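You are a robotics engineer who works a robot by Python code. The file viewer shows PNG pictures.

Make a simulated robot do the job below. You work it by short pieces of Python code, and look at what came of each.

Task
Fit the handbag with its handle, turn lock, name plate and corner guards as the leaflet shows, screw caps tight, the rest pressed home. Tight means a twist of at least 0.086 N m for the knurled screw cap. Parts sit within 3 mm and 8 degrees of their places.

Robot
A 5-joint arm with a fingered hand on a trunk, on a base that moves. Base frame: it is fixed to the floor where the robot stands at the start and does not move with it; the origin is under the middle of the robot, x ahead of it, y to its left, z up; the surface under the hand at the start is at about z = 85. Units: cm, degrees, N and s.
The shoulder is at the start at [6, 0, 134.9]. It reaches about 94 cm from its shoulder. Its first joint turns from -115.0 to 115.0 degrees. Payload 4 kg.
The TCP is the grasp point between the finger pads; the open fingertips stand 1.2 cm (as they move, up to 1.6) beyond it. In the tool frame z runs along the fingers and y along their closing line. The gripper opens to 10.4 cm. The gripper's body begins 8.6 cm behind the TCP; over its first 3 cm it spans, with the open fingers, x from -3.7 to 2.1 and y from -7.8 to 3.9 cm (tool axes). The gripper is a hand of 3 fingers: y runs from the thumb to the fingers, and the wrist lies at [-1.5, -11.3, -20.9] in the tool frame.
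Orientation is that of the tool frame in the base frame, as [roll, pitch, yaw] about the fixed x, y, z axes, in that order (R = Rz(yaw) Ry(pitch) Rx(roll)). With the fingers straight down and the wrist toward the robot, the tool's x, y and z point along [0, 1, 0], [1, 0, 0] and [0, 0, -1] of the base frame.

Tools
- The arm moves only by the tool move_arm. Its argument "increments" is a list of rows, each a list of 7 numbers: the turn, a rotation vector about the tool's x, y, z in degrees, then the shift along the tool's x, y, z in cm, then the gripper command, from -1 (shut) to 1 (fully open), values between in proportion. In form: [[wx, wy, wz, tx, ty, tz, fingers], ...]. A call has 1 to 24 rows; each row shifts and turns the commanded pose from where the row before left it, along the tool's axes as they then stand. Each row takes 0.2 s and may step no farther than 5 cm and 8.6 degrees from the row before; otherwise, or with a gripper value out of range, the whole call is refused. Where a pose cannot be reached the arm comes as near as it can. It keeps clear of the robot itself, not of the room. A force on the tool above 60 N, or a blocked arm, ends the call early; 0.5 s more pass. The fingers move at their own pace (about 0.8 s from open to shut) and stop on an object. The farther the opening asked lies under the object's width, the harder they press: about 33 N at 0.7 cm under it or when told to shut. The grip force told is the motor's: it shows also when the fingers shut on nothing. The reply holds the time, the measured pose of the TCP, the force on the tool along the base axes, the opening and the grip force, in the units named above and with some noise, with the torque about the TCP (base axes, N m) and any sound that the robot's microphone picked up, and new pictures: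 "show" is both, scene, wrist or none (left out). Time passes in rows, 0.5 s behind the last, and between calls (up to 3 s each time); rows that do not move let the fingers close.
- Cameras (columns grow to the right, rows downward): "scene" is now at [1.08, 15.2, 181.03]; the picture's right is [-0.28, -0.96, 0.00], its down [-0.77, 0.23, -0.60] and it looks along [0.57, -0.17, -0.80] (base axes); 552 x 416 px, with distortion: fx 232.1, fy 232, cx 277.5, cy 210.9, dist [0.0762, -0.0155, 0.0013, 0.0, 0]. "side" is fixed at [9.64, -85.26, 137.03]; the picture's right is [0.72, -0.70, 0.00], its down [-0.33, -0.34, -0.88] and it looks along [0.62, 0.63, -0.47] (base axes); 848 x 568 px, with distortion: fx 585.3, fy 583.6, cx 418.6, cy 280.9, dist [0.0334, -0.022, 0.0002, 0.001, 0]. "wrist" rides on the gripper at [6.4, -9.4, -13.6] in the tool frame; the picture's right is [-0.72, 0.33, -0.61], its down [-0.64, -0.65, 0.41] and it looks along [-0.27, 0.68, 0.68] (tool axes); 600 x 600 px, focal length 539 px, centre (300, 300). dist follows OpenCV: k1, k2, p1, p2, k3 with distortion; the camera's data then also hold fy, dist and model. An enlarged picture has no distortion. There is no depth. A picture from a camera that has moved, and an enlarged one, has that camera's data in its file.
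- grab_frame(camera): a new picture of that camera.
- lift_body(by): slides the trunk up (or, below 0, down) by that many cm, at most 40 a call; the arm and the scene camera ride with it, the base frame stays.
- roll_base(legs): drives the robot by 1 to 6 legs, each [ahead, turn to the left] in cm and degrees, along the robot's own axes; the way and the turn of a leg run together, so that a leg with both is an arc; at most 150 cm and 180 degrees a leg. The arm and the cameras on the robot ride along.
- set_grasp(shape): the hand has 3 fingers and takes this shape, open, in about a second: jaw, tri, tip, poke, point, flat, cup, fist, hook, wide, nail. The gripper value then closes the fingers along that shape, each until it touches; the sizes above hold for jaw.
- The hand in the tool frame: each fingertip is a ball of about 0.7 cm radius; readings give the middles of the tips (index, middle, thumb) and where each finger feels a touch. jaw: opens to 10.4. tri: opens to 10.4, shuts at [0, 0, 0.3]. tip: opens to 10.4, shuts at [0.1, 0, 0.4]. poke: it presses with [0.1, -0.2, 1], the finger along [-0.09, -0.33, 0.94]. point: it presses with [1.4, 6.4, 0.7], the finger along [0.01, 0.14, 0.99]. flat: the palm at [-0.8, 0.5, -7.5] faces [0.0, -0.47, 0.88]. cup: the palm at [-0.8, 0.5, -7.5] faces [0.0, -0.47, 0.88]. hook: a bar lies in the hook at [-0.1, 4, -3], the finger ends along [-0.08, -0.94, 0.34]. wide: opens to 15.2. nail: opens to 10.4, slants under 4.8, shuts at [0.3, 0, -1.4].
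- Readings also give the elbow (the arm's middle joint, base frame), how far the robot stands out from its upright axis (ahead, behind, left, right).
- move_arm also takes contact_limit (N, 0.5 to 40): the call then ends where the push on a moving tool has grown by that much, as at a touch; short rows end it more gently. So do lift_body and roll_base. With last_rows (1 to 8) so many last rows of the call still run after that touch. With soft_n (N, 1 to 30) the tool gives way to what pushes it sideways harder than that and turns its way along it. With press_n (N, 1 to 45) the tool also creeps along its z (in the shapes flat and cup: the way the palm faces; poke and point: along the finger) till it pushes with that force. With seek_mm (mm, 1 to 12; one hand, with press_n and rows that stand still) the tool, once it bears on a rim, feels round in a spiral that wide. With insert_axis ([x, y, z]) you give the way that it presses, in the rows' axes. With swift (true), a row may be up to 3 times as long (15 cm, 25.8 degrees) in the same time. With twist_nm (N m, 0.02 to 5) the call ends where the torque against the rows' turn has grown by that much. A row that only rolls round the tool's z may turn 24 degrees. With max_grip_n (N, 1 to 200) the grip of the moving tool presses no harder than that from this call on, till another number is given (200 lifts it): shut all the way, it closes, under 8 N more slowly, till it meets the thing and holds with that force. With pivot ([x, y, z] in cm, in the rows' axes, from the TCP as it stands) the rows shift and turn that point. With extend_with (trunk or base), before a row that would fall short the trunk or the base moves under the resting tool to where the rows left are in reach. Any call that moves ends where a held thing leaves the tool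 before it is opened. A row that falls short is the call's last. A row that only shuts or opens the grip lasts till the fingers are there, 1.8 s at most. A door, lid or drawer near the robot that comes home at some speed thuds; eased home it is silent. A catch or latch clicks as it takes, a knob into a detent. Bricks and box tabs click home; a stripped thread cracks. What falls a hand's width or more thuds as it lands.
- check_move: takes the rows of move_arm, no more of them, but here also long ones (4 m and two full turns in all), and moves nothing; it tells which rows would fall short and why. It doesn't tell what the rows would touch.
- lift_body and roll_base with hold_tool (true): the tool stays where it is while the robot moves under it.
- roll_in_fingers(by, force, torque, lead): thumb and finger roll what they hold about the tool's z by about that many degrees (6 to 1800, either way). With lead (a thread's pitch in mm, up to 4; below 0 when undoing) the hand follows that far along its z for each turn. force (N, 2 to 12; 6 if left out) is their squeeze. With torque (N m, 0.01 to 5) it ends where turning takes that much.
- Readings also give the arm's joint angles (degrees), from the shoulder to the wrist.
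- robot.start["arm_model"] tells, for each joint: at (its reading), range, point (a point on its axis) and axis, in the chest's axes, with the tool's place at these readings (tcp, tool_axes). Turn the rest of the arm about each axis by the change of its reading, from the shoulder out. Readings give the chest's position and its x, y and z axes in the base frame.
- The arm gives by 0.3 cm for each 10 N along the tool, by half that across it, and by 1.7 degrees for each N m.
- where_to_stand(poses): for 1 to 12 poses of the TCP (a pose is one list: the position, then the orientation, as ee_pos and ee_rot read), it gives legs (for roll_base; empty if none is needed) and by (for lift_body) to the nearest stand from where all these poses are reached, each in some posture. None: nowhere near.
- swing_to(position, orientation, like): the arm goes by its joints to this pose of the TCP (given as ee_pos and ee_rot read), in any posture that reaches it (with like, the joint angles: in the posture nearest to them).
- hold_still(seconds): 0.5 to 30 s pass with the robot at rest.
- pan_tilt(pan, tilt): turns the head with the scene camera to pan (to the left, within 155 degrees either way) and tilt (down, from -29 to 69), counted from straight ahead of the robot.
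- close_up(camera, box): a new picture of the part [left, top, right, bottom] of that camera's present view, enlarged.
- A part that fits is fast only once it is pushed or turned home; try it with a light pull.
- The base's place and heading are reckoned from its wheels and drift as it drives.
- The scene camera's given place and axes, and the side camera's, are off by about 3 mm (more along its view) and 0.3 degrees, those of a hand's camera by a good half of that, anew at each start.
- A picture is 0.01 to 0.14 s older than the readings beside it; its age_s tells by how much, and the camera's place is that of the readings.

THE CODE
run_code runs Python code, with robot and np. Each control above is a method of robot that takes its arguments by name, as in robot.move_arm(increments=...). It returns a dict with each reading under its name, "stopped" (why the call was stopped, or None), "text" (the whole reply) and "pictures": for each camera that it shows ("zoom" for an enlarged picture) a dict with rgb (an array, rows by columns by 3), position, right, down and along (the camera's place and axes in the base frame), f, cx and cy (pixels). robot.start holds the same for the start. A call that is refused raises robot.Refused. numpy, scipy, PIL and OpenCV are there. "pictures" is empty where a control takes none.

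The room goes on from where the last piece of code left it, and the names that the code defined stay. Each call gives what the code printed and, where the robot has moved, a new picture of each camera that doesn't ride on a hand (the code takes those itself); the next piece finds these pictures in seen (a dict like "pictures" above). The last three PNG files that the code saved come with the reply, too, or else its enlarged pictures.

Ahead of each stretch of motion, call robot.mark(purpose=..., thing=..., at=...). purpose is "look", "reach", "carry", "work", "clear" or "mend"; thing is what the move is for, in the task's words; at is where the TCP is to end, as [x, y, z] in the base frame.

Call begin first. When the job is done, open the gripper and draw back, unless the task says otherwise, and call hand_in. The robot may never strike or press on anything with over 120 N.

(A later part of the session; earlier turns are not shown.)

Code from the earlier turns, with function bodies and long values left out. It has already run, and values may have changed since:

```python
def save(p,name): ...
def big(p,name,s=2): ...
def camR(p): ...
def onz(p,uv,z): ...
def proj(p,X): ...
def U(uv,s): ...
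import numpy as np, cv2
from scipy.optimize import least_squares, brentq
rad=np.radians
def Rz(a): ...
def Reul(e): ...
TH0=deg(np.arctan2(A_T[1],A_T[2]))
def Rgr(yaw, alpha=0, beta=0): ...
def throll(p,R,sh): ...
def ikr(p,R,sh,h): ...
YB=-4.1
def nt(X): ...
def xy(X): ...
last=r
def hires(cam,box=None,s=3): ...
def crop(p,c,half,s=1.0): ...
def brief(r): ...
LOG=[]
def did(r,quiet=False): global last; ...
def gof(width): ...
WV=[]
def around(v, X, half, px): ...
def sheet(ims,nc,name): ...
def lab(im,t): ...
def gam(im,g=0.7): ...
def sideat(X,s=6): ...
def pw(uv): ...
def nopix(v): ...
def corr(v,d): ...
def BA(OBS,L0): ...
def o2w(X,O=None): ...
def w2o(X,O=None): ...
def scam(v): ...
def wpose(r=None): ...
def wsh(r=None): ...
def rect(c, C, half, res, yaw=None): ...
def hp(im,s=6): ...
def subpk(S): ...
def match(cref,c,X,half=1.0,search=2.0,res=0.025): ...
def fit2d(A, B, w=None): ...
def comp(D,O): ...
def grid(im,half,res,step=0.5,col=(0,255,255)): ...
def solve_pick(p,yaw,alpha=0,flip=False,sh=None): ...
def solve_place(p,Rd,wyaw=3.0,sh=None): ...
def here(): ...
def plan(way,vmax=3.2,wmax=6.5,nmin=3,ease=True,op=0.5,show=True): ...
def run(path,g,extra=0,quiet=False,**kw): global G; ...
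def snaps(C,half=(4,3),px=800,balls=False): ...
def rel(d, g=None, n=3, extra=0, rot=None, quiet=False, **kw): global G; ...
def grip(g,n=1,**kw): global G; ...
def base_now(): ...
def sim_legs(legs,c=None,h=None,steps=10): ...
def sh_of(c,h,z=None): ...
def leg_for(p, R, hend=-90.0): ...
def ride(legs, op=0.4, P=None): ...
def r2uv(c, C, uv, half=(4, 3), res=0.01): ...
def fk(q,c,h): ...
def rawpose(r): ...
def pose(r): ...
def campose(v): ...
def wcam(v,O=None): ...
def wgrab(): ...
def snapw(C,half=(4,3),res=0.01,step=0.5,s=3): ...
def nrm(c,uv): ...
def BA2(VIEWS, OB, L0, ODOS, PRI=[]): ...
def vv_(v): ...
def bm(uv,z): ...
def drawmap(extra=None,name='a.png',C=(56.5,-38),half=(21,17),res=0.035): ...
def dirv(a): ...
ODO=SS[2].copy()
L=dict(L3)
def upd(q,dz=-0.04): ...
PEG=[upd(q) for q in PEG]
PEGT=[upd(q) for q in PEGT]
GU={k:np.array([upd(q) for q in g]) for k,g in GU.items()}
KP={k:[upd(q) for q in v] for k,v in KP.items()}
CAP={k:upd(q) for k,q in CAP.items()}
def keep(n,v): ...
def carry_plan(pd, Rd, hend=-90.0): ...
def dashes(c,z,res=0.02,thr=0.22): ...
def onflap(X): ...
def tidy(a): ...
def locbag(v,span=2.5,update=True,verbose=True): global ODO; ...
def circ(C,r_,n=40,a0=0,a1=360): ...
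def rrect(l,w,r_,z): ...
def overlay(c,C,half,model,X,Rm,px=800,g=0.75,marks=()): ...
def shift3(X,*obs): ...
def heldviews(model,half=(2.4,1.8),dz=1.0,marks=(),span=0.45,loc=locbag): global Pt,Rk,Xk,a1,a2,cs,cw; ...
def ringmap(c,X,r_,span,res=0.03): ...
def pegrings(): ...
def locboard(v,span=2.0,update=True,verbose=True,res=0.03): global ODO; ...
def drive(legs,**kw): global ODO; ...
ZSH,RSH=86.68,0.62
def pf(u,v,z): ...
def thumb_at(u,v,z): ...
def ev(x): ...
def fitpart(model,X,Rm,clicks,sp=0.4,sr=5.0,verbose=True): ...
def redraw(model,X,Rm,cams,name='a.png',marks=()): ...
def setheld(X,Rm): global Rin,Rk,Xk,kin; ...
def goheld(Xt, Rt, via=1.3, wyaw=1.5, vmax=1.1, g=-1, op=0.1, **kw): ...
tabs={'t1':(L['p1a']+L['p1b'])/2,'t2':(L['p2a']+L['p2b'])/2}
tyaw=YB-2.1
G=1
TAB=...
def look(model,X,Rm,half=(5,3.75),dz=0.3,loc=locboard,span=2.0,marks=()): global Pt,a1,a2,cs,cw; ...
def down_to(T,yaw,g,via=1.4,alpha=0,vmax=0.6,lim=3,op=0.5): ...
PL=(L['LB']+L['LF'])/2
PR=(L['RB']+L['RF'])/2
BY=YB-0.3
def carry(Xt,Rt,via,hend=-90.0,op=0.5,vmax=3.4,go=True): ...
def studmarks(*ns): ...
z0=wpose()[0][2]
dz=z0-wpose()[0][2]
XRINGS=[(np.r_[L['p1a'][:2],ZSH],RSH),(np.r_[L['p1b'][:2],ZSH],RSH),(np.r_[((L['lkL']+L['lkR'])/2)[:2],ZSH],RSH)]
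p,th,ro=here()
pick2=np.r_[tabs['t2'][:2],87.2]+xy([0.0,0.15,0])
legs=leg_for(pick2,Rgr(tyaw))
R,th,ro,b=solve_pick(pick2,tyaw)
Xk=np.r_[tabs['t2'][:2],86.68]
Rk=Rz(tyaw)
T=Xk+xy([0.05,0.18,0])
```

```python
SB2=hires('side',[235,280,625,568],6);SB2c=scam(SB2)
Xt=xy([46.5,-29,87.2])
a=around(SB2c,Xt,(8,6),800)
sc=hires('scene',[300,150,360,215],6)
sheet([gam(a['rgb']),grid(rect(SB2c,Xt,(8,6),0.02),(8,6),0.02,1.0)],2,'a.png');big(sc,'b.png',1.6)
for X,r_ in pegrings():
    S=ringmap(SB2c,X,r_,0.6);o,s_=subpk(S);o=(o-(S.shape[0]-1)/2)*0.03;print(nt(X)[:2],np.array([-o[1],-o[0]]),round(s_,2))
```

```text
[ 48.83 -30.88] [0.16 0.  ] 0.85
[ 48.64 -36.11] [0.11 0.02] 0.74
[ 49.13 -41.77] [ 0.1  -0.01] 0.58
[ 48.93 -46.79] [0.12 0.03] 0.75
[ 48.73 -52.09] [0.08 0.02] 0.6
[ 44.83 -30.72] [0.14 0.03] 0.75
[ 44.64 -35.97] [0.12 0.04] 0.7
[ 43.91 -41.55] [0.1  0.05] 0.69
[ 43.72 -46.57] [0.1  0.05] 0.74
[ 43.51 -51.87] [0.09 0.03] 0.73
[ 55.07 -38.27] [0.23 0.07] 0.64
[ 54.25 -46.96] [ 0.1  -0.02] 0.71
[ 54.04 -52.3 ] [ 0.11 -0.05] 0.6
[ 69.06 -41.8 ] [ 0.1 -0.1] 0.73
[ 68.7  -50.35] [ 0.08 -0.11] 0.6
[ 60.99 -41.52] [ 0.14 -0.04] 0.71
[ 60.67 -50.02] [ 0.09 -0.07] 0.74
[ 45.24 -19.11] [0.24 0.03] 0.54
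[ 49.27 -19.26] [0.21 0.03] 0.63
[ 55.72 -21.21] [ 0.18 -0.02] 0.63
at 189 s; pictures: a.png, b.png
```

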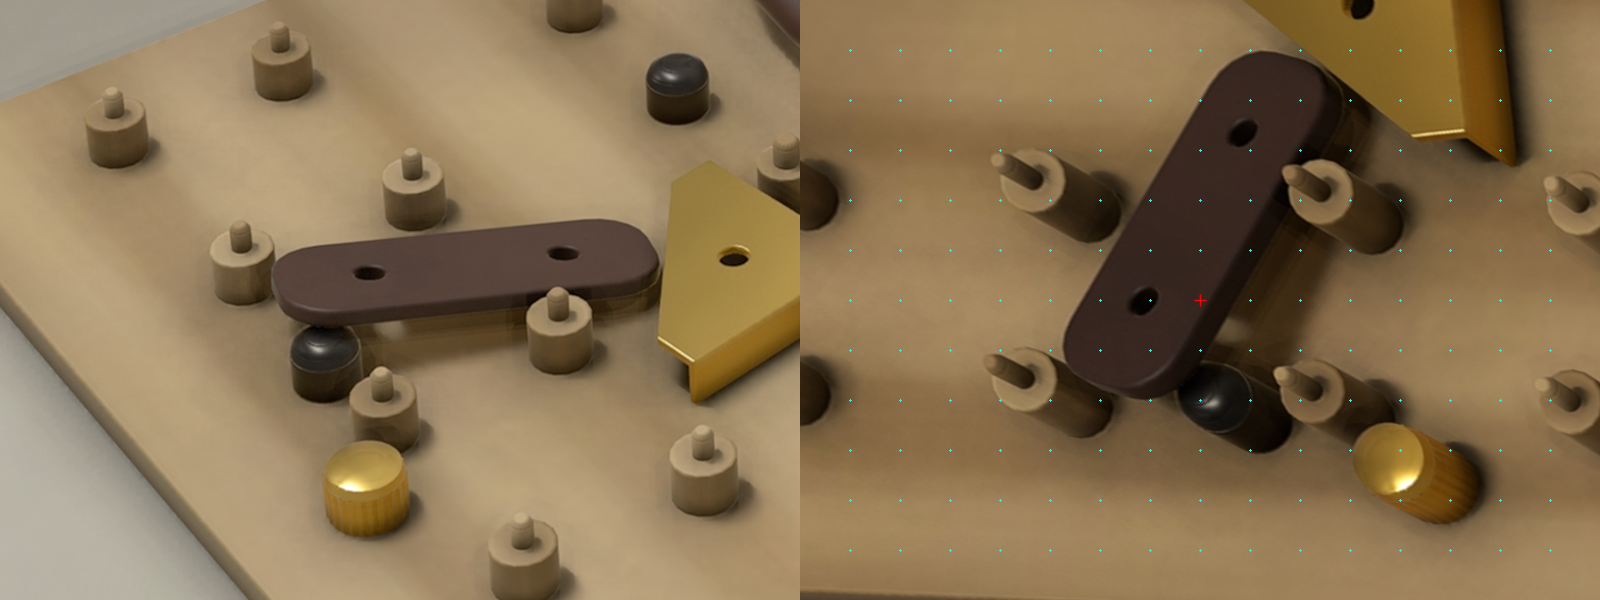

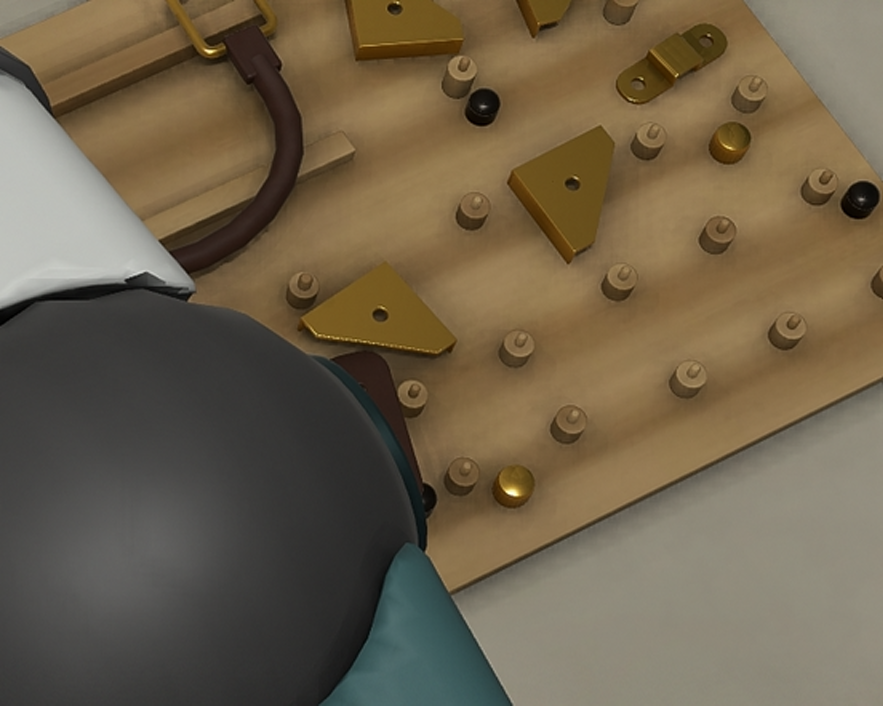

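```python
def board_update(cam):
    global PEG,PEGT,XRINGS,GU,KP,CAP
    A=[];B=[]
    for X,r_ in pegrings():
        S=ringmap(cam,X,r_,0.6);o,s_=subpk(S);o=(o-(S.shape[0]-1)/2)*0.03
        if s_>0.5: A.append(nt(X));B.append(nt(X)+[-o[1],-o[0],0])
    D,e=fit2d(A,B);ok=np.linalg.norm(e,axis=1)<0.07;D,e=fit2d(np.array(A)[ok],np.array(B)[ok])
    f=lambda q:np.asarray(q)@Rz(D[2]).T+np.r_[D[:2],0]
    print('board moved',f([55,-36,0])-[55,-36,0],D[2].round(2),'n',ok.sum())
    PEG=[f(q) for q in PEG];PEGT=[f(q) for q in PEGT];XRINGS=[(xy(f(nt(X))),r_) for X,r_ in XRINGS];GU={k:f(g) for k,g in GU.items()};KP={k:[f(q) for q in v] for k,v in KP.items()};CAP={k:f(q) for k,q in CAP.items()}
XRINGS+=[(np.r_[L['p2a'][:2],ZSH],RSH),(np.r_[L['p2b'][:2],ZSH],RSH)]
board_update(SB2c);board_update(SB2c)
scw=dict(sc);scw['position']=o2w(sc['position']);scw['right'],scw['down'],scw['along']=camR(sc)@Rz(ODO[2]).T
# tie the scene view to the board with pegs seen in it
pp=[(xy(PEG[i]),U(uv,1.6)) for i,uv in [(0,(414,390)),(5,(465,467)),(1,(520,340)),(6,(573,416)),(2,(624,273)),(7,(694,370)),(3,(724,225)),(10,(476,201)),(11,(653,131))]]
s_=least_squares(lambda d:np.r_[np.ravel([proj(corr(scw,d),X)-uv for X,uv in pp]),d[:3]/0.5,d[3:]/0.4],np.zeros(6));scw=corr(scw,s_.x);print(s_.x,np.abs(s_.fun).max())
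cl=[(a,4,[(563,253)]),(a,5,[(369,272)]),(a,0,[(330,240),(450,230),(600,219),(272,275),(655,248)]),(a,1,[(320,326),(450,317),(620,303)]),(scw,0,[U(u,1.6) for u in [(360,351),(383,360),(400,408),(415,455)]])]
for z in (86.0,86.8):
    X_,R_=fitpart(TAB,onz(a,(466,262),z+0.4)-[0,0,0.4],Rz(YB-31),cl,sp=2,sr=25)
print(nt(TAB[1]@R_.T+X_)[[0,3,6,7,10,13,14,17,20,21,24,27]]);print(CAP['b2'],PEG[0],nt(XRINGS[-1][0]),nt(XRINGS[-2][0]),GU['g1'][2:4])
c3=crop(scw,proj(scw,X_),(100,75),4);redraw(TAB,X_,R_,[a,c3])
```

```text
board moved [ 0.14 -0.02  0.  ] -0.26 n 21
board moved [ 0. -0.  0.] -0.01 n 21
[-0.28  0.32 -0.42  0.03  0.02  0.21] 1.1029319033919478
fit shift [-0.33 -0.54  0.44] rot [-3.58 10.33  9.93] rms cm 0.038 -> at [ 48.36 -28.48  86.44] euler [ -7.78   7.68 -21.56]
fit shift [ 0.18  0.35 -0.36] rot [-3.58 10.33  9.94] rms cm 0.038 -> at [ 48.36 -28.48  86.44] euler [ -7.78   7.68 -21.55]
[[ 52.1  -29.52  85.91]
 [ 52.07 -28.69  85.85]
 [ 51.47 -28.1   85.91]
 [ 46.31 -26.06  86.66]
 [ 45.48 -26.08  86.81]
 [ 44.91 -26.68  86.96]
 [ 44.63 -27.43  87.06]
 [ 44.66 -28.27  87.12]
 [ 45.27 -28.85  87.06]
 [ 50.43 -30.89  86.32]
 [ 51.26 -30.87  86.17]
 [ 51.82 -30.27  86.02]]
[ 44.86 -28.72  86.71] [ 49.   -30.87  87.29] [ 49.23 -25.05  86.68] [ 45.22 -24.88  86.68] [[ 53.24 -28.91  86.81]
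 [ 50.   -32.86  86.81]]
at 189 s; pictures: a.png
```

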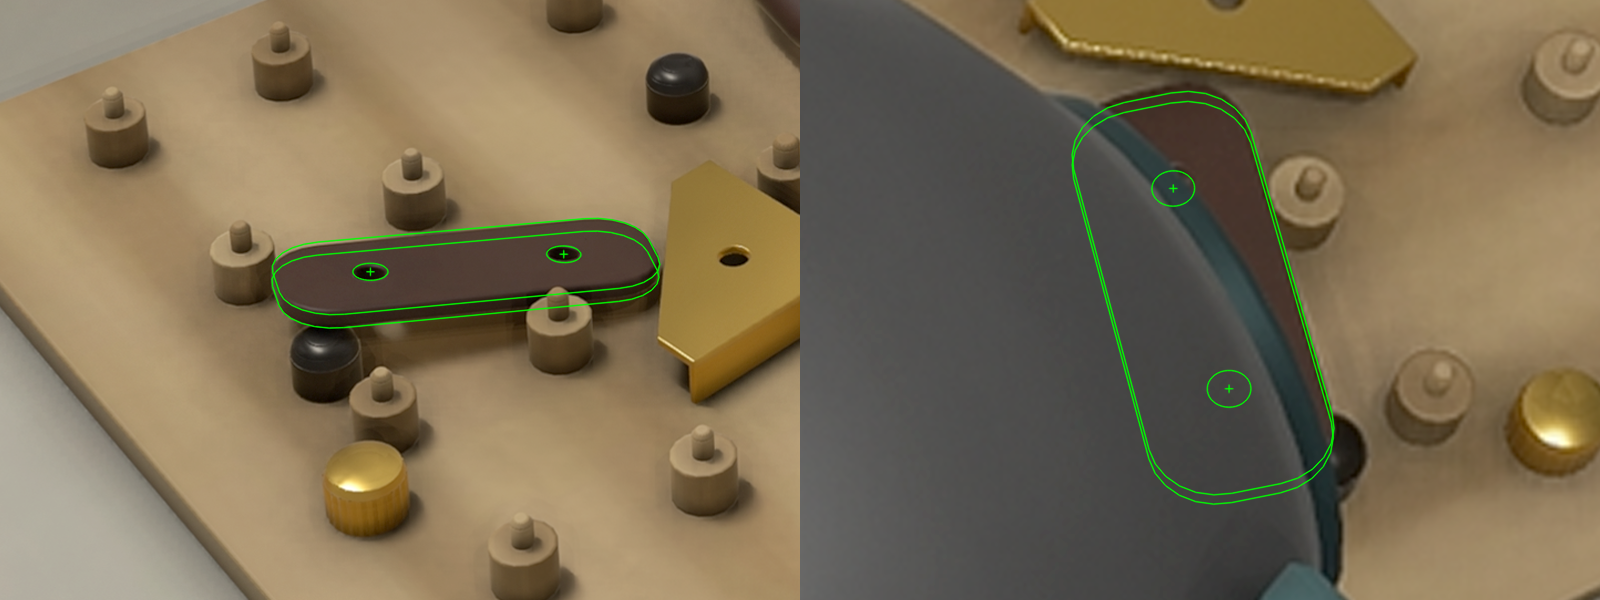

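```python
import inspect
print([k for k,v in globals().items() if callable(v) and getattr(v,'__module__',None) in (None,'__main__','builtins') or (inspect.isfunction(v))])
s_=robot.grab_frame(camera='side')['pictures']['side'];sc_=robot.grab_frame(camera='scene')['pictures']['scene']
save(cv2.resize(s_['rgb'],None,fx=1.5,fy=1.5,interpolation=cv2.INTER_CUBIC),'a.png');save(cv2.resize(sc_['rgb'],None,fx=2,fy=2,interpolation=cv2.INTER_CUBIC),'b.png')
SB3=scam(hires('side',[235,280,625,568],6));print(SB3['rgb'].shape)
im=around(SB3,xy([55,-35,86]),(22,14),1400)['rgb'];save(im,'c.png');brief(last)
```

```text
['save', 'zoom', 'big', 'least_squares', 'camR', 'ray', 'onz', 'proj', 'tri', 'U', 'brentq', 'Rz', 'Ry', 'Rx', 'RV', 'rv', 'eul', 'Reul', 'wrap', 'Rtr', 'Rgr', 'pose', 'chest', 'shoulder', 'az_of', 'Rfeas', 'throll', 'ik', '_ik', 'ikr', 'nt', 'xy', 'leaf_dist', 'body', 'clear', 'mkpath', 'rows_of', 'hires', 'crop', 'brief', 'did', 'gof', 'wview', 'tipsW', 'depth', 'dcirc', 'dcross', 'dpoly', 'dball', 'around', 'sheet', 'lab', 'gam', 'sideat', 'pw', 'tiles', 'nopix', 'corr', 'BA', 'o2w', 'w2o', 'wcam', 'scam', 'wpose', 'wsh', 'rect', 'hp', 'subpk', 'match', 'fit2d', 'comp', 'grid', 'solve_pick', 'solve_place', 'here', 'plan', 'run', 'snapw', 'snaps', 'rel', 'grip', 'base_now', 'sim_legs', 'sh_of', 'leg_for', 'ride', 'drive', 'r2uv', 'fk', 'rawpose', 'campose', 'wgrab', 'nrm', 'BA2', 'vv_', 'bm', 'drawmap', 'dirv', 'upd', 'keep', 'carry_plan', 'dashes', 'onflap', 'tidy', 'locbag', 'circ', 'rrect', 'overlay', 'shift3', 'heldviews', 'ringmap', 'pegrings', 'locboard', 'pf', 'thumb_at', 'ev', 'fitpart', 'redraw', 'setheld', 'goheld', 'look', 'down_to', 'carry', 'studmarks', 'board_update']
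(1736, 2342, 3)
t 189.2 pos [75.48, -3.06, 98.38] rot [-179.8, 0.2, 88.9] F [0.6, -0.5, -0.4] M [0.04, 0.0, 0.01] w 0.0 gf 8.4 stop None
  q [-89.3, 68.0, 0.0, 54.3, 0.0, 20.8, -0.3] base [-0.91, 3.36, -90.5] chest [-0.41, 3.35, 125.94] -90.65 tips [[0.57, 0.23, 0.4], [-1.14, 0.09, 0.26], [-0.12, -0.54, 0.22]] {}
at 189 s; pictures: a.png, b.png, c.png
```

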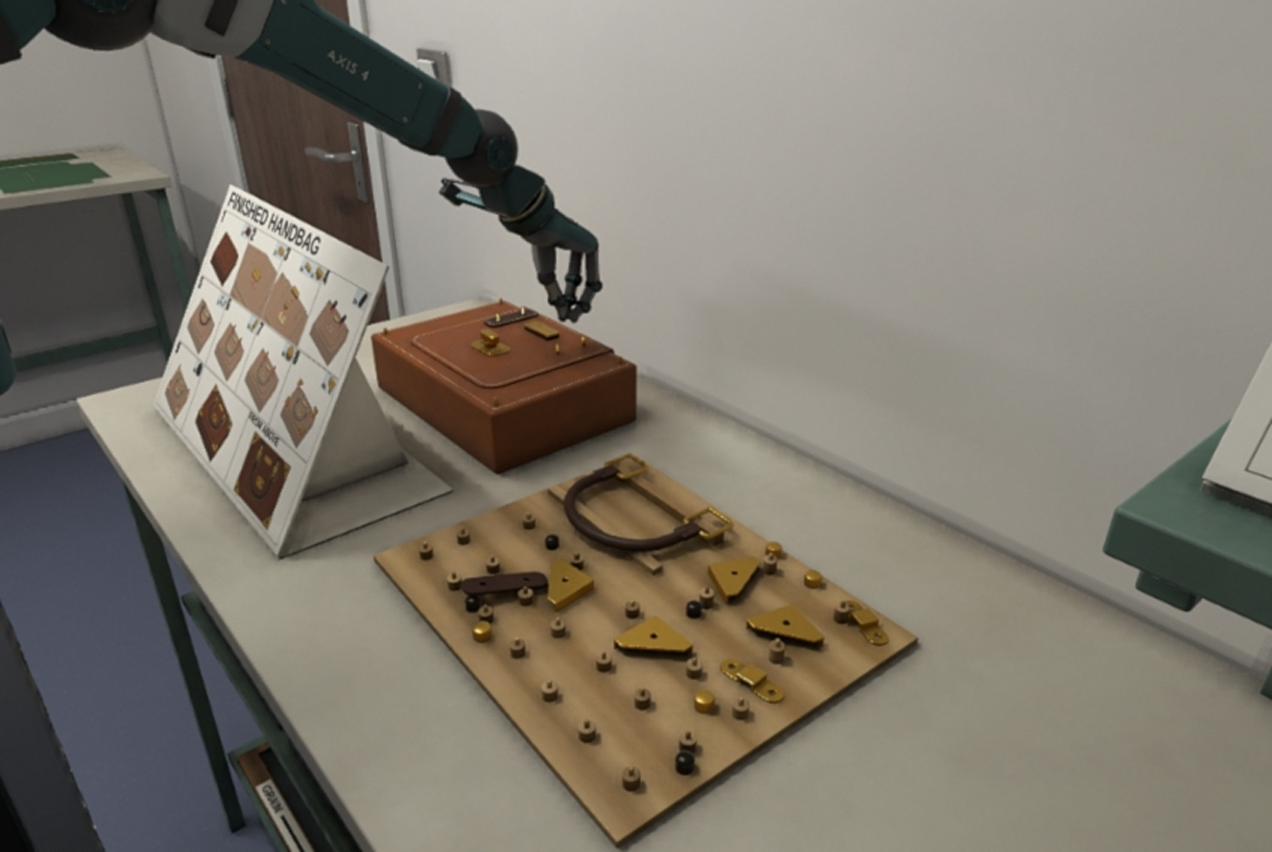

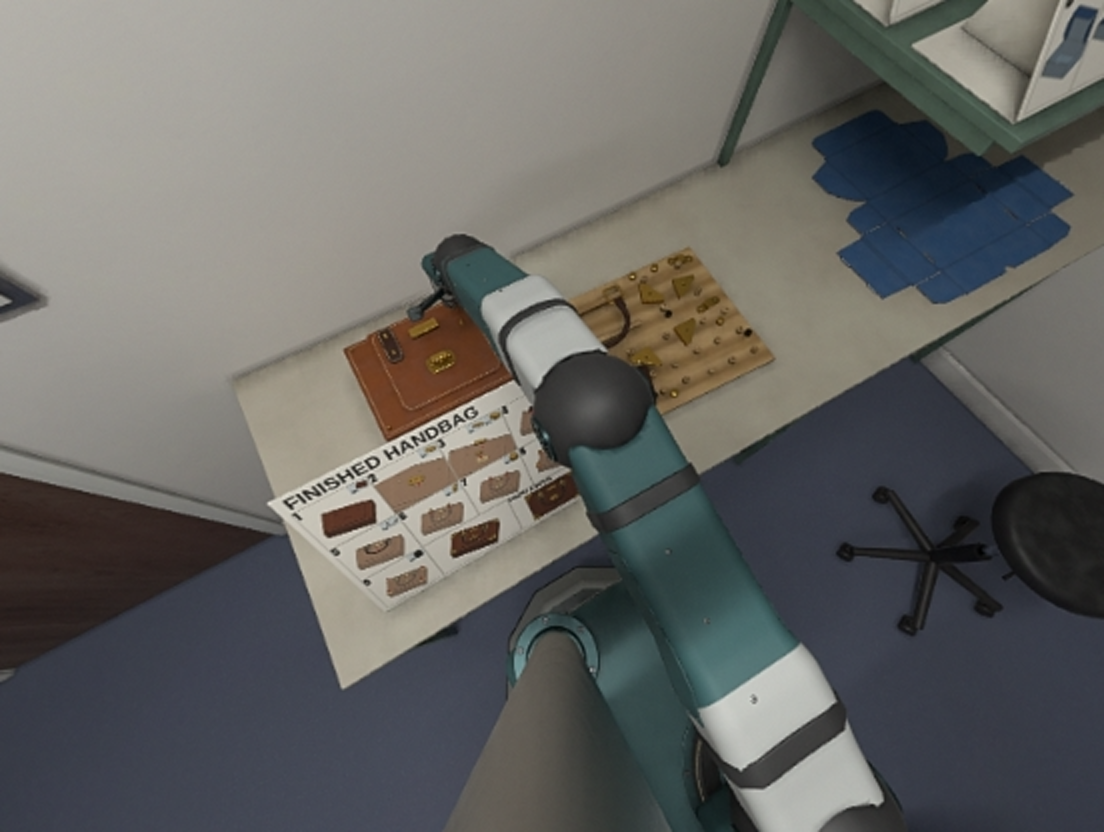

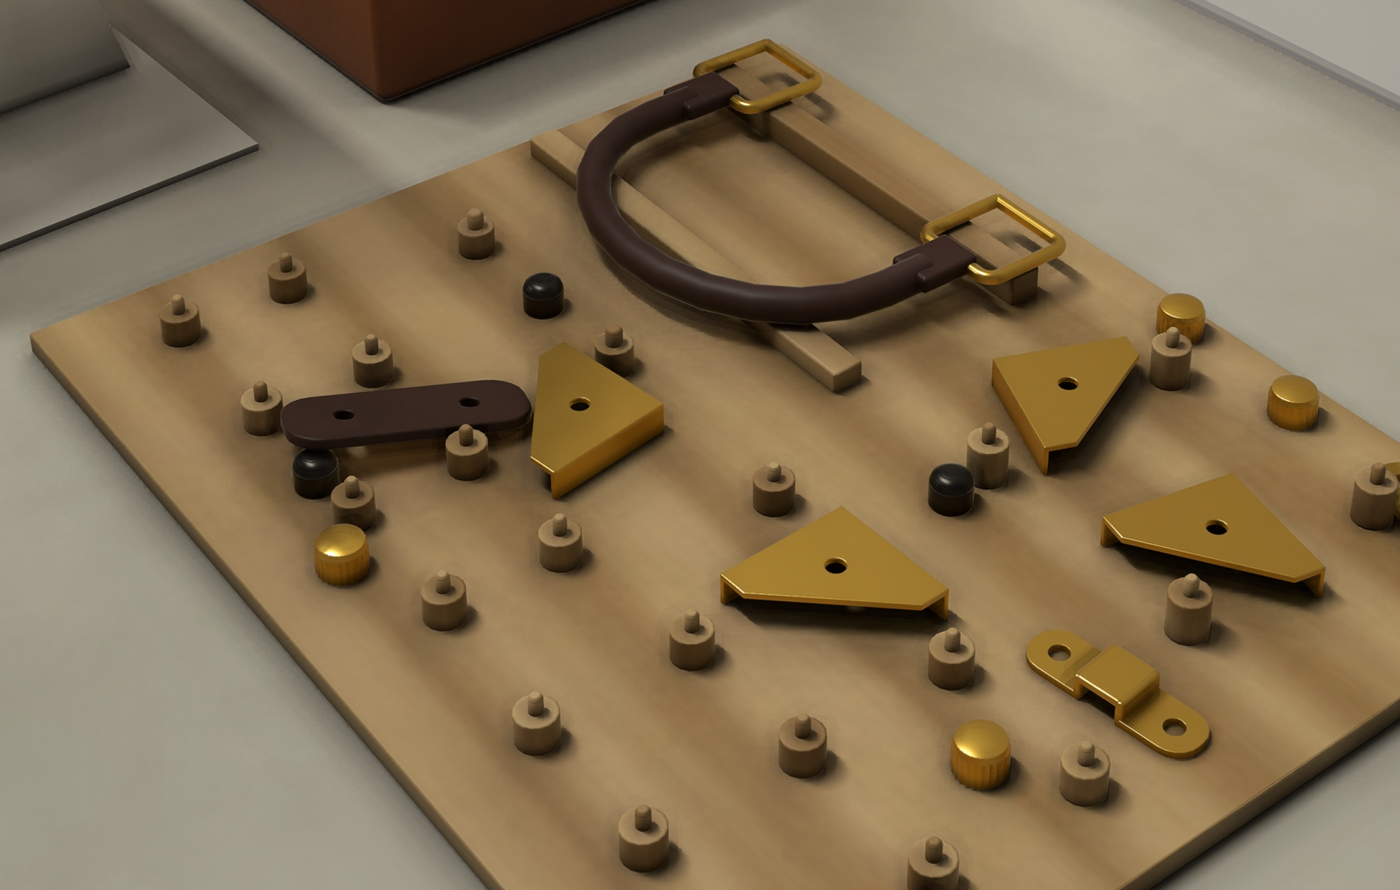

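```python
seenk=set()
for r in LOG:
    k=(r.get('shape'),round(r['gripper_width']*2)/2)
    if k not in seenk: seenk.add(k);print(r['time_s'],k,r['gripper_width'],r['fingertips'],r.get('touch'))
print(len(WV),[(i,v['r']['time_s'],v['r']['shape'],v['r']['gripper_width']) for i,v in enumerate(WV)])
print([ (m.shape,m.min(0).round(2),m.max(0).round(2)) for m in TAB])
XT=xy([48.36,-28.48,86.37]);cs=scam(sideat(XT));a2=around(cs,XT,(6,4),1400);save(gam(a2['rgb'],0.7),'a.png')
P_=wpose()[0];c3=scam(sideat(P_+[0,0,4]));save(gam(around(c3,P_+[0,0,5],(10,8),1200)['rgb'],0.7),'b.png')
```

```text
1.9 ('jaw', 10.5) 10.36 [[0.59, 5.82, 0.31], [-1.16, 5.91, 0.38], [-0.02, -5.89, 0.2]] None
4.7 ('jaw', 4.5) 4.67 [[0.55, 3.05, 0.42], [-1.03, 3.07, 0.43], [-0.01, -3.21, 0.34]] None
27.4 ('jaw', 4.0) 3.96 [[0.63, 2.7, 0.35], [-1.08, 2.75, 0.39], [-0.08, -2.72, 0.4]] [None, [-1.27, 4.26, -0.04], None]
28.5 ('jaw', 3.5) 3.67 [[0.63, 2.7, 0.35], [-1.08, 2.56, 0.35], [0.07, -2.88, 0.36]] [None, [-1.43, 4.17, 0.03], None]
29.8 ('jaw', 2.5) 2.65 [[0.58, 1.74, 0.29], [-1.07, 1.88, 0.28], [-0.05, -1.72, 0.12]] [[0.57, 1.62, 0.95], [-1.16, 1.59, 0.82], [-0.3, -1.81, 1.0]]
31.1 ('jaw', 5.5) 5.28 [[0.59, 3.4, 0.36], [-1.09, 3.47, 0.37], [0.02, -3.46, 0.31]] None
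32.0 ('tip', 9.5) 9.65 [[-0.03, 5.77, 0.23], [-0.88, -0.39, -4.32], [0.02, -5.9, 0.21]] None
35.7 ('tip', 4.0) 4.12 [[-0.06, 2.85, 0.41], [-0.93, -0.41, -4.66], [0.03, -2.82, 0.28]] None
37.2 ('tip', 3.0) 3.12 [[0.07, 2.31, 0.35], [-0.87, -0.36, -5.37], [-0.02, -2.13, 0.29]] [[0.1, 1.84, 0.41], None, [0.0, -1.45, 0.3]]
48.8 ('tip', 4.5) 4.38 [[0.0, 2.88, 0.41], [-1.03, -0.16, -5.89], [0.05, -2.81, 0.23]] [[0.23, 3.08, 1.23], None, None]
53.2 ('tip', 2.0) 1.88 [[-0.01, 1.7, 0.44], [-0.95, -0.36, -4.67], [-0.04, -1.73, 0.36]] None
55.3 ('tip', 1.5) 1.48 [[0.01, 1.5, 0.38], [-0.95, -0.36, -4.67], [-0.01, -1.6, 0.22]] None
56.6 ('tip', 1.0) 0.81 [[0.17, 1.07, 0.4], [-0.88, -0.36, -5.29], [-0.04, -1.21, 0.26]] [[0.08, 0.58, 0.39], None, [0.02, -0.69, 0.32]]
74.1 ('tip', 0.5) 0.73 [[0.1, 0.97, 0.43], [-0.77, -0.37, -5.89], [0.06, -1.07, 0.28]] [[0.03, 0.66, 0.36], None, [0.05, -0.7, 0.33]]
105.0 ('tip', 2.5) 2.64 [[0.14, 1.64, 0.39], [-0.94, -0.43, -4.68], [-0.09, -1.91, 0.19]] None
108.8 ('tip', 0.0) 0.02 [[0.22, 0.34, 0.4], [-0.87, -0.27, -4.93], [0.04, -0.84, 0.28]] None
117.8 ('nail', 10.0) 9.96 [[-0.02, 5.48, 0.27], [-0.83, -0.45, -4.68], [0.04, -5.91, 0.25]] None
119.3 ('nail', 3.5) 3.45 [[0.22, 2.25, -1.39], [-0.9, -0.42, -4.7], [0.07, -2.66, -1.47]] None
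121.4 ('nail', 3.0) 2.8 [[0.19, 2.09, -1.37], [-0.8, -0.36, -4.69], [0.21, -2.21, -1.51]] None
124.7 ('nail', 1.5) 1.58 [[0.26, 1.36, -1.37], [-0.79, -0.3, -5.58], [0.31, -1.73, -1.43]] [[0.27, 1.0, -1.04], None, [0.12, -1.05, -1.22]]
144.9 ('nail', 2.5) 2.74 [[0.18, 2.11, -1.38], [-0.85, -0.3, -4.77], [0.23, -2.23, -1.47]] None
147.4 ('nail', 0.0) 0.0 [[0.38, 0.46, -1.32], [-0.91, -0.32, -4.75], [0.29, -0.99, -1.47]] None
151.3 ('nail', 6.5) 6.28 [[0.04, 3.83, -0.22], [-0.89, -0.42, -4.64], [0.04, -3.86, -0.37]] None
152.2 ('jaw', 9.5) 9.68 [[0.63, 5.65, 0.38], [-1.05, 5.15, 0.39], [0.18, -5.88, 0.25]] None
155.0 ('jaw', 10.0) 10.02 [[0.63, 5.65, 0.38], [-1.09, 5.89, 0.4], [0.02, -5.91, 0.16]] None
157.8 ('jaw', 8.5) 8.49 [[0.62, 4.96, 0.42], [-1.16, 5.0, 0.38], [0.04, -5.18, 0.3]] None
161.0 ('jaw', 7.0) 7.07 [[0.63, 4.14, 0.35], [-1.1, 4.35, 0.42], [-0.05, -4.56, 0.28]] [[0.33, 3.62, 0.43], [-1.01, 3.72, 0.43], [-0.01, -3.98, 0.28]]
165.3 ('jaw', 7.5) 7.42 [[0.63, 4.1, 0.47], [-1.1, 4.35, 0.42], [-0.05, -4.56, 0.28]] [[0.36, 3.68, 0.4], [-0.99, 3.74, 0.41], [-0.04, -3.91, 0.33]]
174.5 ('jaw', 9.0) 8.81 [[0.55, 5.05, 0.41], [-1.13, 5.01, 0.37], [-0.04, -5.06, 0.23]] None
184.0 ('jaw', 3.0) 2.95 [[0.58, 2.15, 0.38], [-1.02, 2.23, 0.35], [0.0, -2.39, 0.34]] None
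187.1 ('jaw', 0.0) 0.0 [[0.57, 0.23, 0.4], [-1.14, 0.09, 0.26], [-0.12, -0.54, 0.22]] None
51 [(0, 1.9, 'jaw', 10.36), (1, 4.7, 'jaw', 4.67), (2, 21.7, 'jaw', 4.68), (3, 25.3, 'jaw', 4.69), (4, 27.4, 'jaw', 3.96), (5, 27.4, 'jaw', 3.96), (6, 29.8, 'jaw', 2.65), (7, 32.0, 'tip', 9.65), (8, 35.7, 'tip', 4.12), (9, 37.2, 'tip', 3.12), (10, 38.4, 'tip', 3.16), (11, 42.4, 'tip', 3.14), (12, 42.4, 'tip', 3.14), (13, 44.5, 'tip', 3.12), (14, 46.3, 'tip', 3.12), (15, 48.8, 'tip', 4.38), (16, 53.2, 'tip', 1.88), (17, 53.2, 'tip', 1.88), (18, 55.3, 'tip', 1.48), (19, 57.9, 'tip', 0.81), (20, 65.5, 'tip', 0.8), (21, 67.1, 'tip', 0.91), (22, 70.4, 'tip', 0.85), (23, 72.9, 'tip', 0.78), (24, 74.1, 'tip', 0.73), (25, 77.3, 'tip', 2.83), (26, 85.8, 'tip', 9.43), (27, 97.1, 'tip', 9.48), (28, 105.0, 'tip', 2.64), (29, 108.8, 'tip', 0.02), (30, 111.9, 'tip', 2.59), (31, 113.7, 'tip', 1.21), (32, 115.8, 'tip', 0.0), (33, 117.8, 'nail', 9.96), (34, 119.3, 'nail', 3.45), (35, 122.9, 'nail', 2.77), (36, 124.7, 'nail', 1.58), (37, 126.1, 'nail', 1.59), (38, 138.8, 'nail', 1.59), (39, 140.5, 'nail', 1.59), (40, 143.5, 'nail', 1.6), (41, 147.4, 'nail', 0.0), (42, 150.0, 'nail', 0.0), (43, 151.3, 'nail', 6.28), (44, 157.8, 'jaw', 8.49), (45, 162.3, 'jaw', 7.03), (46, 167.6, 'jaw', 7.27), (47, 169.2, 'jaw', 7.58), (48, 173.0, 'jaw', 8.72), (49, 179.3, 'jaw', 8.81), (50, 189.2, 'jaw', 0.0)]
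[((28, 3), array([-3.9 , -1.5 ,  0.35]), array([3.9 , 1.5 , 0.35])), ((28, 3), array([-3.9 , -1.5 ,  0.05]), array([3.9 , 1.5 , 0.05])), ((40, 3), array([ 1.65, -0.35,  0.4 ]), array([2.35, 0.35, 0.4 ])), ((40, 3), array([-2.35, -0.35,  0.4 ]), array([-1.65,  0.35,  0.4 ])), ((1, 3), array([2. , 0. , 0.4]), array([2. , 0. , 0.4])), ((1, 3), array([-2. ,  0. ,  0.4]), array([-2. ,  0. ,  0.4]))]
at 189 s; pictures: a.png, b.png
```

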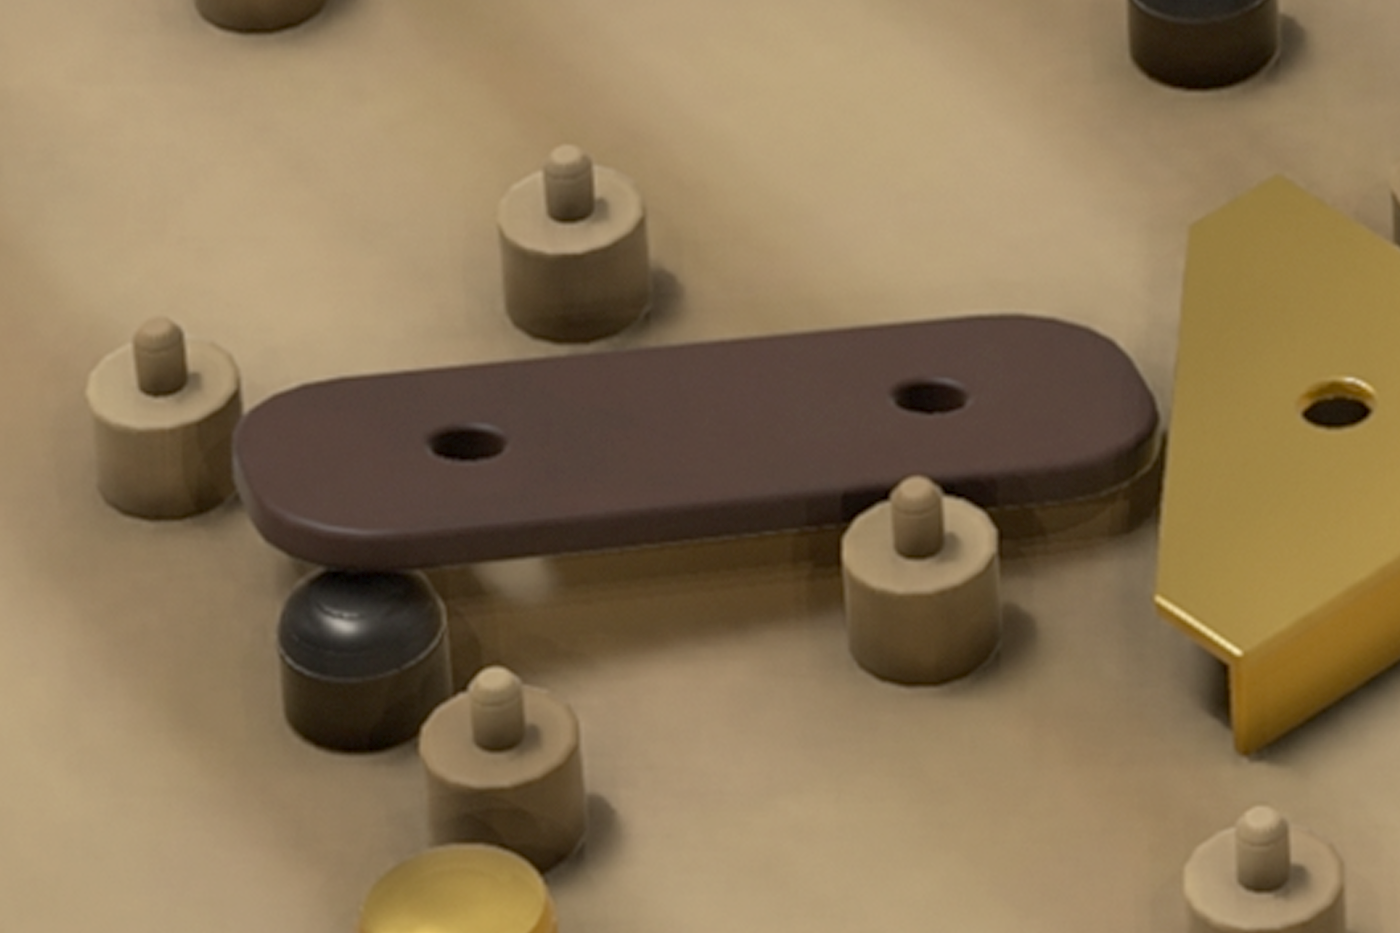

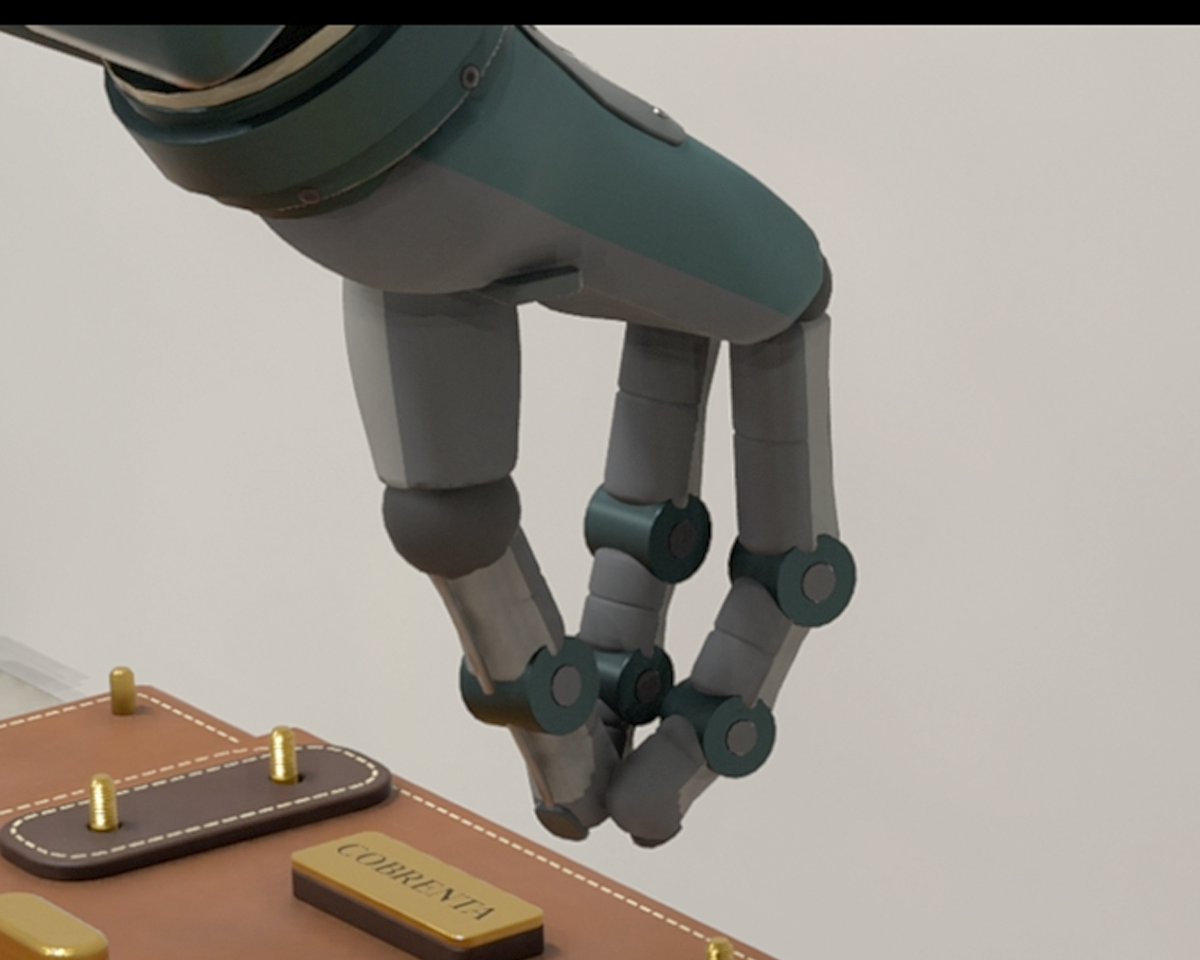

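```python
XT=xy([48.36,-28.48,86.37]);RT=Rz(YB)@Reul([-7.8,7.7,-21.5])
def tabgrasp(X,Rm,u,beta,dz=0.0):
    y=Rm[:,1];e=np.cross(y,[0,0,1.]);e/=np.linalg.norm(e);d=np.cross(y,e);d*=-np.sign(d[2])
    z=np.cos(rad(beta))*d+np.sin(rad(beta))*e;R=np.c_[np.cross(y,z),y,z]
    C=X+Rm@np.array([u,0,0.2+dz]);return C-R@np.array([0.02,0.03,0.35]),R
for b in (30,35,38,42,46):
    p,R=tabgrasp(XT,RT,-1.1,b)
    for hd in (-76,):
        f=lambda t:throll(p,R,sh_of([0,t],hd))[2]
        t=brentq(f,-90,-20);o=ikr(p,R,sh_of([0,t],hd),hd+YB)
        print(b,hd,'base t',round(t,1),'q',o['q'].round(0),'D',round(o['D'],1),'az',round(o['az']-YB,1),'wrist',nt(o['wrist']).round(1),'cam',nt(p+R@np.array([6.6,-9.9,-14.2])).round(1),'th',round(o['th'],1))
print(base_now(),last['stands out'],last['trunk travel left (down, up)'])
ims=[]
for i in (8,9,12,15):
    ims.append(cv2.resize(gam(WV[i]['rgb'],0.7),(700,700),interpolation=cv2.INTER_AREA))
sheet(ims,2,'a.png')
c=hires('scene',None,3);top=rect(c|{'position':o2w(c['position']),'right':Rz(ODO[2])@c['right'],'down':Rz(ODO[2])@c['down'],'along':Rz(ODO[2])@c['along']},xy([55,-60,85]),(45,35),0.08);save(grid(top,(45,35),0.08,5),'b.png')
```

```text
30 -76 base t -47.8 q [-107.   56.  114.  -30.  -50.] D 44.1 az 31.1 wrist [ 35.6 -32.9 107.3] cam [ 32.2 -31.6  97.3] th 40.0
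35 -76 base t -43.7 q [-104.   56.  119.  -39.  -56.] D 41.6 az 27.5 wrist [ 34.  -32.5 106.4] cam [ 31.5 -31.5  96.1] th 43.2
38 -76 base t -41.7 q [-102.   57.  121.  -44.  -59.] D 40.5 az 25.7 wrist [ 33.1 -32.2 105.8] cam [ 31.  -31.4  95.4] th 45.2
42 -76 base t -39.4 q [-100.   58.  124.  -50.  -63.] D 39.4 az 23.6 wrist [ 32.  -31.9 104.9] cam [ 30.5 -31.4  94.4] th 48.0
46 -76 base t -37.6 q [-98.  60. 125. -56. -67.] D 38.5 az 21.8 wrist [ 30.8 -31.6 104. ] cam [ 30.1 -31.4  93.4] th 50.9
(array([-0.16,  3.6 ]), np.float64(-89.81902905673516)) [28.6, 28.6, 80.6, 32.6] [-77.3, 21.7]
at 189 s; pictures: a.png, b.png
```

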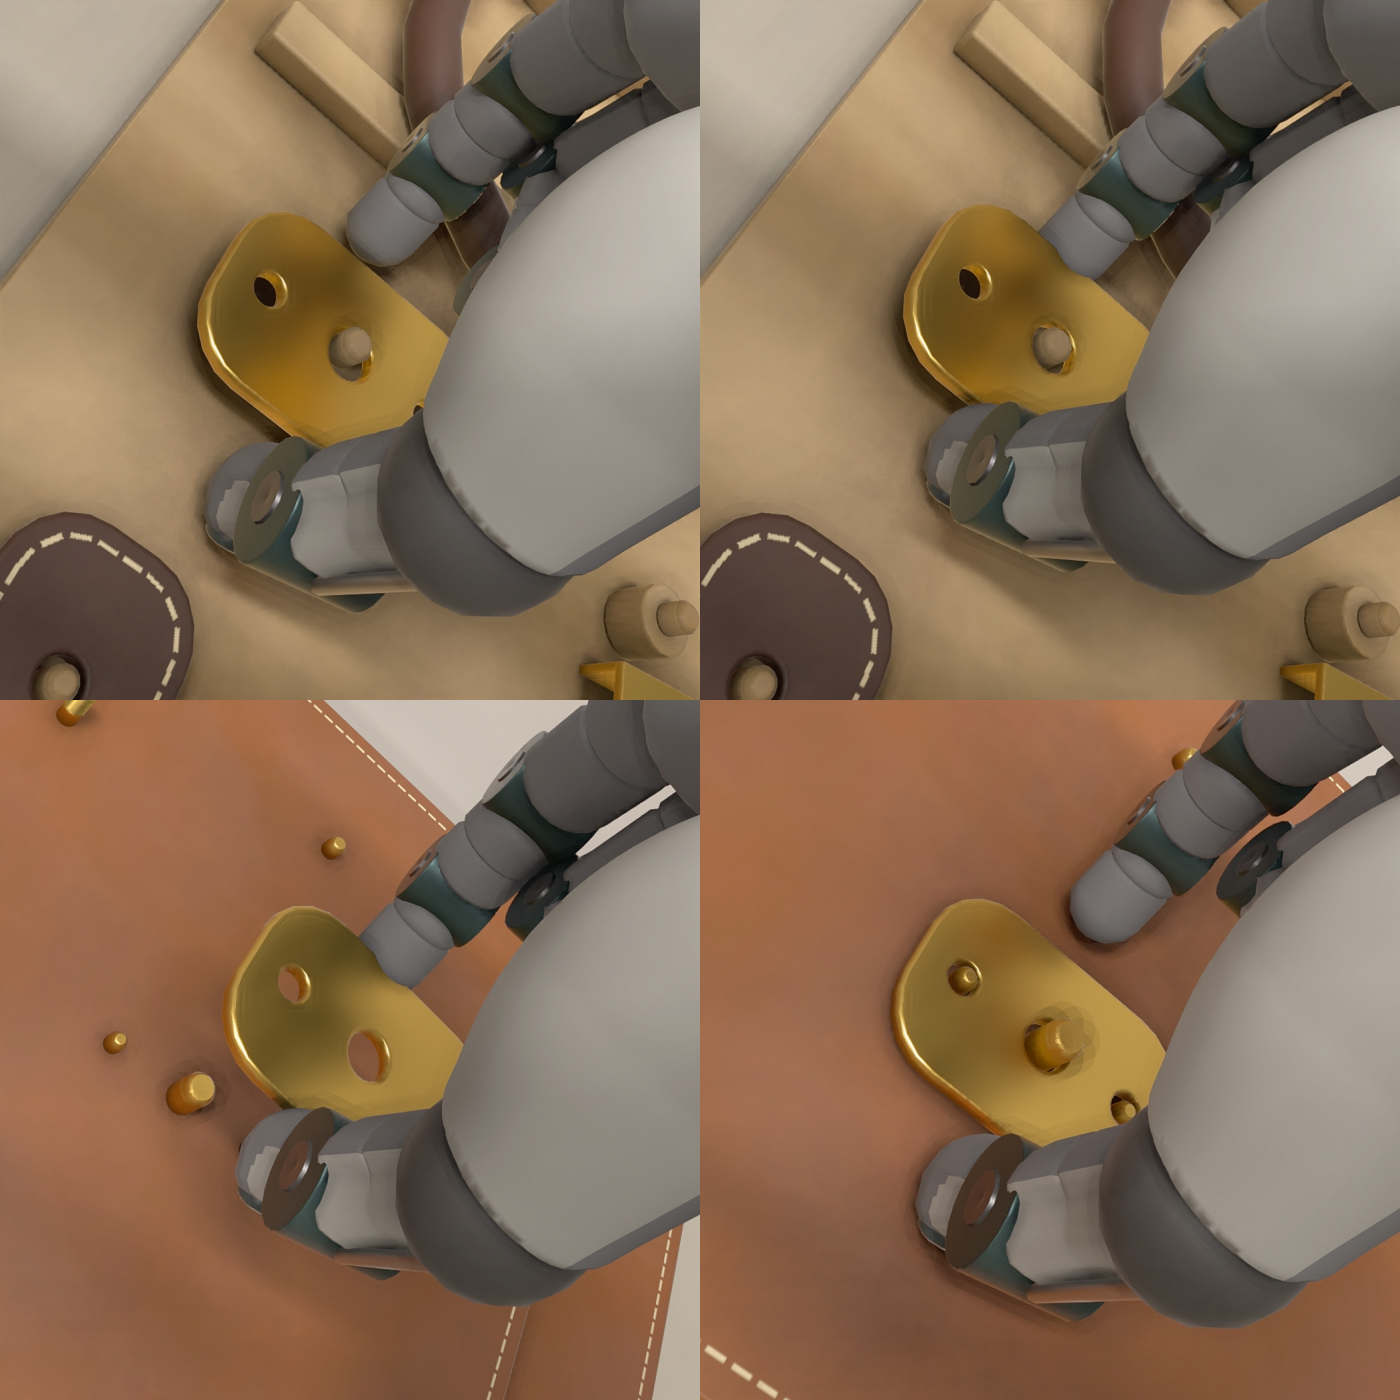

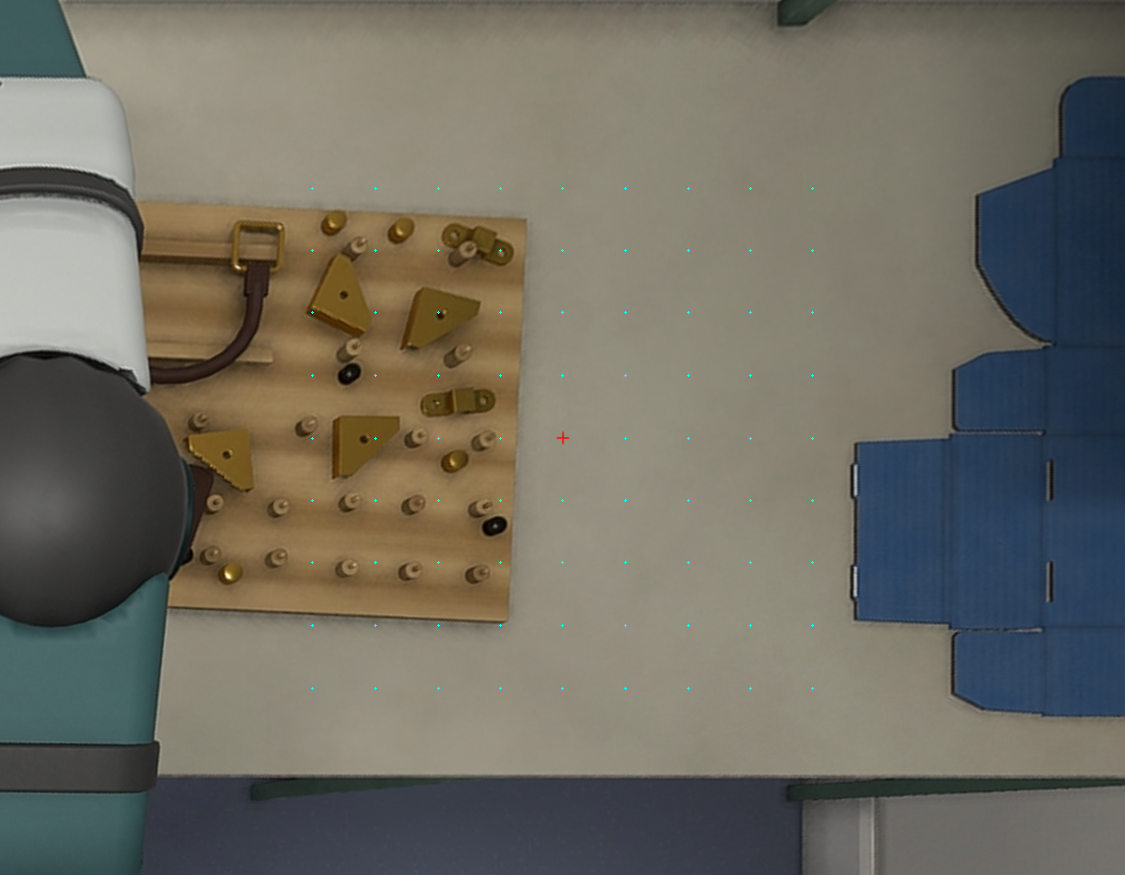

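```python
pG,RG=tabgrasp(XT,RT,-1.1,31)
robot.mark(purpose='mend',thing='leather tab (lies face down)',at=[float(x) for x in w2o(pG)])
did(robot.set_grasp(shape='tip'),True);G=1
legs=[[46.0,-0.5],[3.8,16.0]];ride(legs,1.0)
r=drive(legs)
if not r['stopped']:
    sh,h=wsh();th,ro,off=throll(pG,RG,sh);print('off',off,th,ro)
    path=plan([(xy([62,-35,98]),40,-25),(pG+xy([-1.0,0.4,6.0]),th,ro)],op=0.6)
```

```text
legs [[46.0, -0.5], [3.8, 16.0]] end base [  0.29 -46.11] -74.3 tcp [ 75.   -30.85  98.42] clear {'fore': 8.2, 'upper': 22.8, 'hand': 13.0, 'cam': 14.3, 'tip': 23.8, 'fing': 21.1}
t 194.2 pos [74.22, -31.45, 98.41] rot [-179.8, 0.2, 104.8] F [0.1, -0.1, -1.2] M [0.0, 0.01, 0.03] w 9.1 gf 0.1 stop None
  q [-89.2, 68.0, 0.0, 54.2, 0.0, 20.9, -0.4] base [-0.64, -46.23, -74.9] chest [-0.66, -46.26, 126.09] -74.72 tips [[-0.01, 5.85, 0.21], [-0.88, -0.4, -4.7], [-0.01, -6.04, 0.01]] {}
  base [  0.32 -47.25] -73.66415931238365 tcp [ 74.96 -31.12  98.54]
off -0.5470057602035283 40.59540675069063 -51.01259220415569
rows 12 clear {'fore': 23.2, 'upper': 39.9, 'hand': 13.2, 'cam': 19.7, 'tip': 15.6, 'fing': 11.8} qmin [-106.   44.   60.  -28.  -51.   40.] qmax [-89.   64.9 121.6  17.6  -2.8  63.8]
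at 194 s; pictures: scene, side
```

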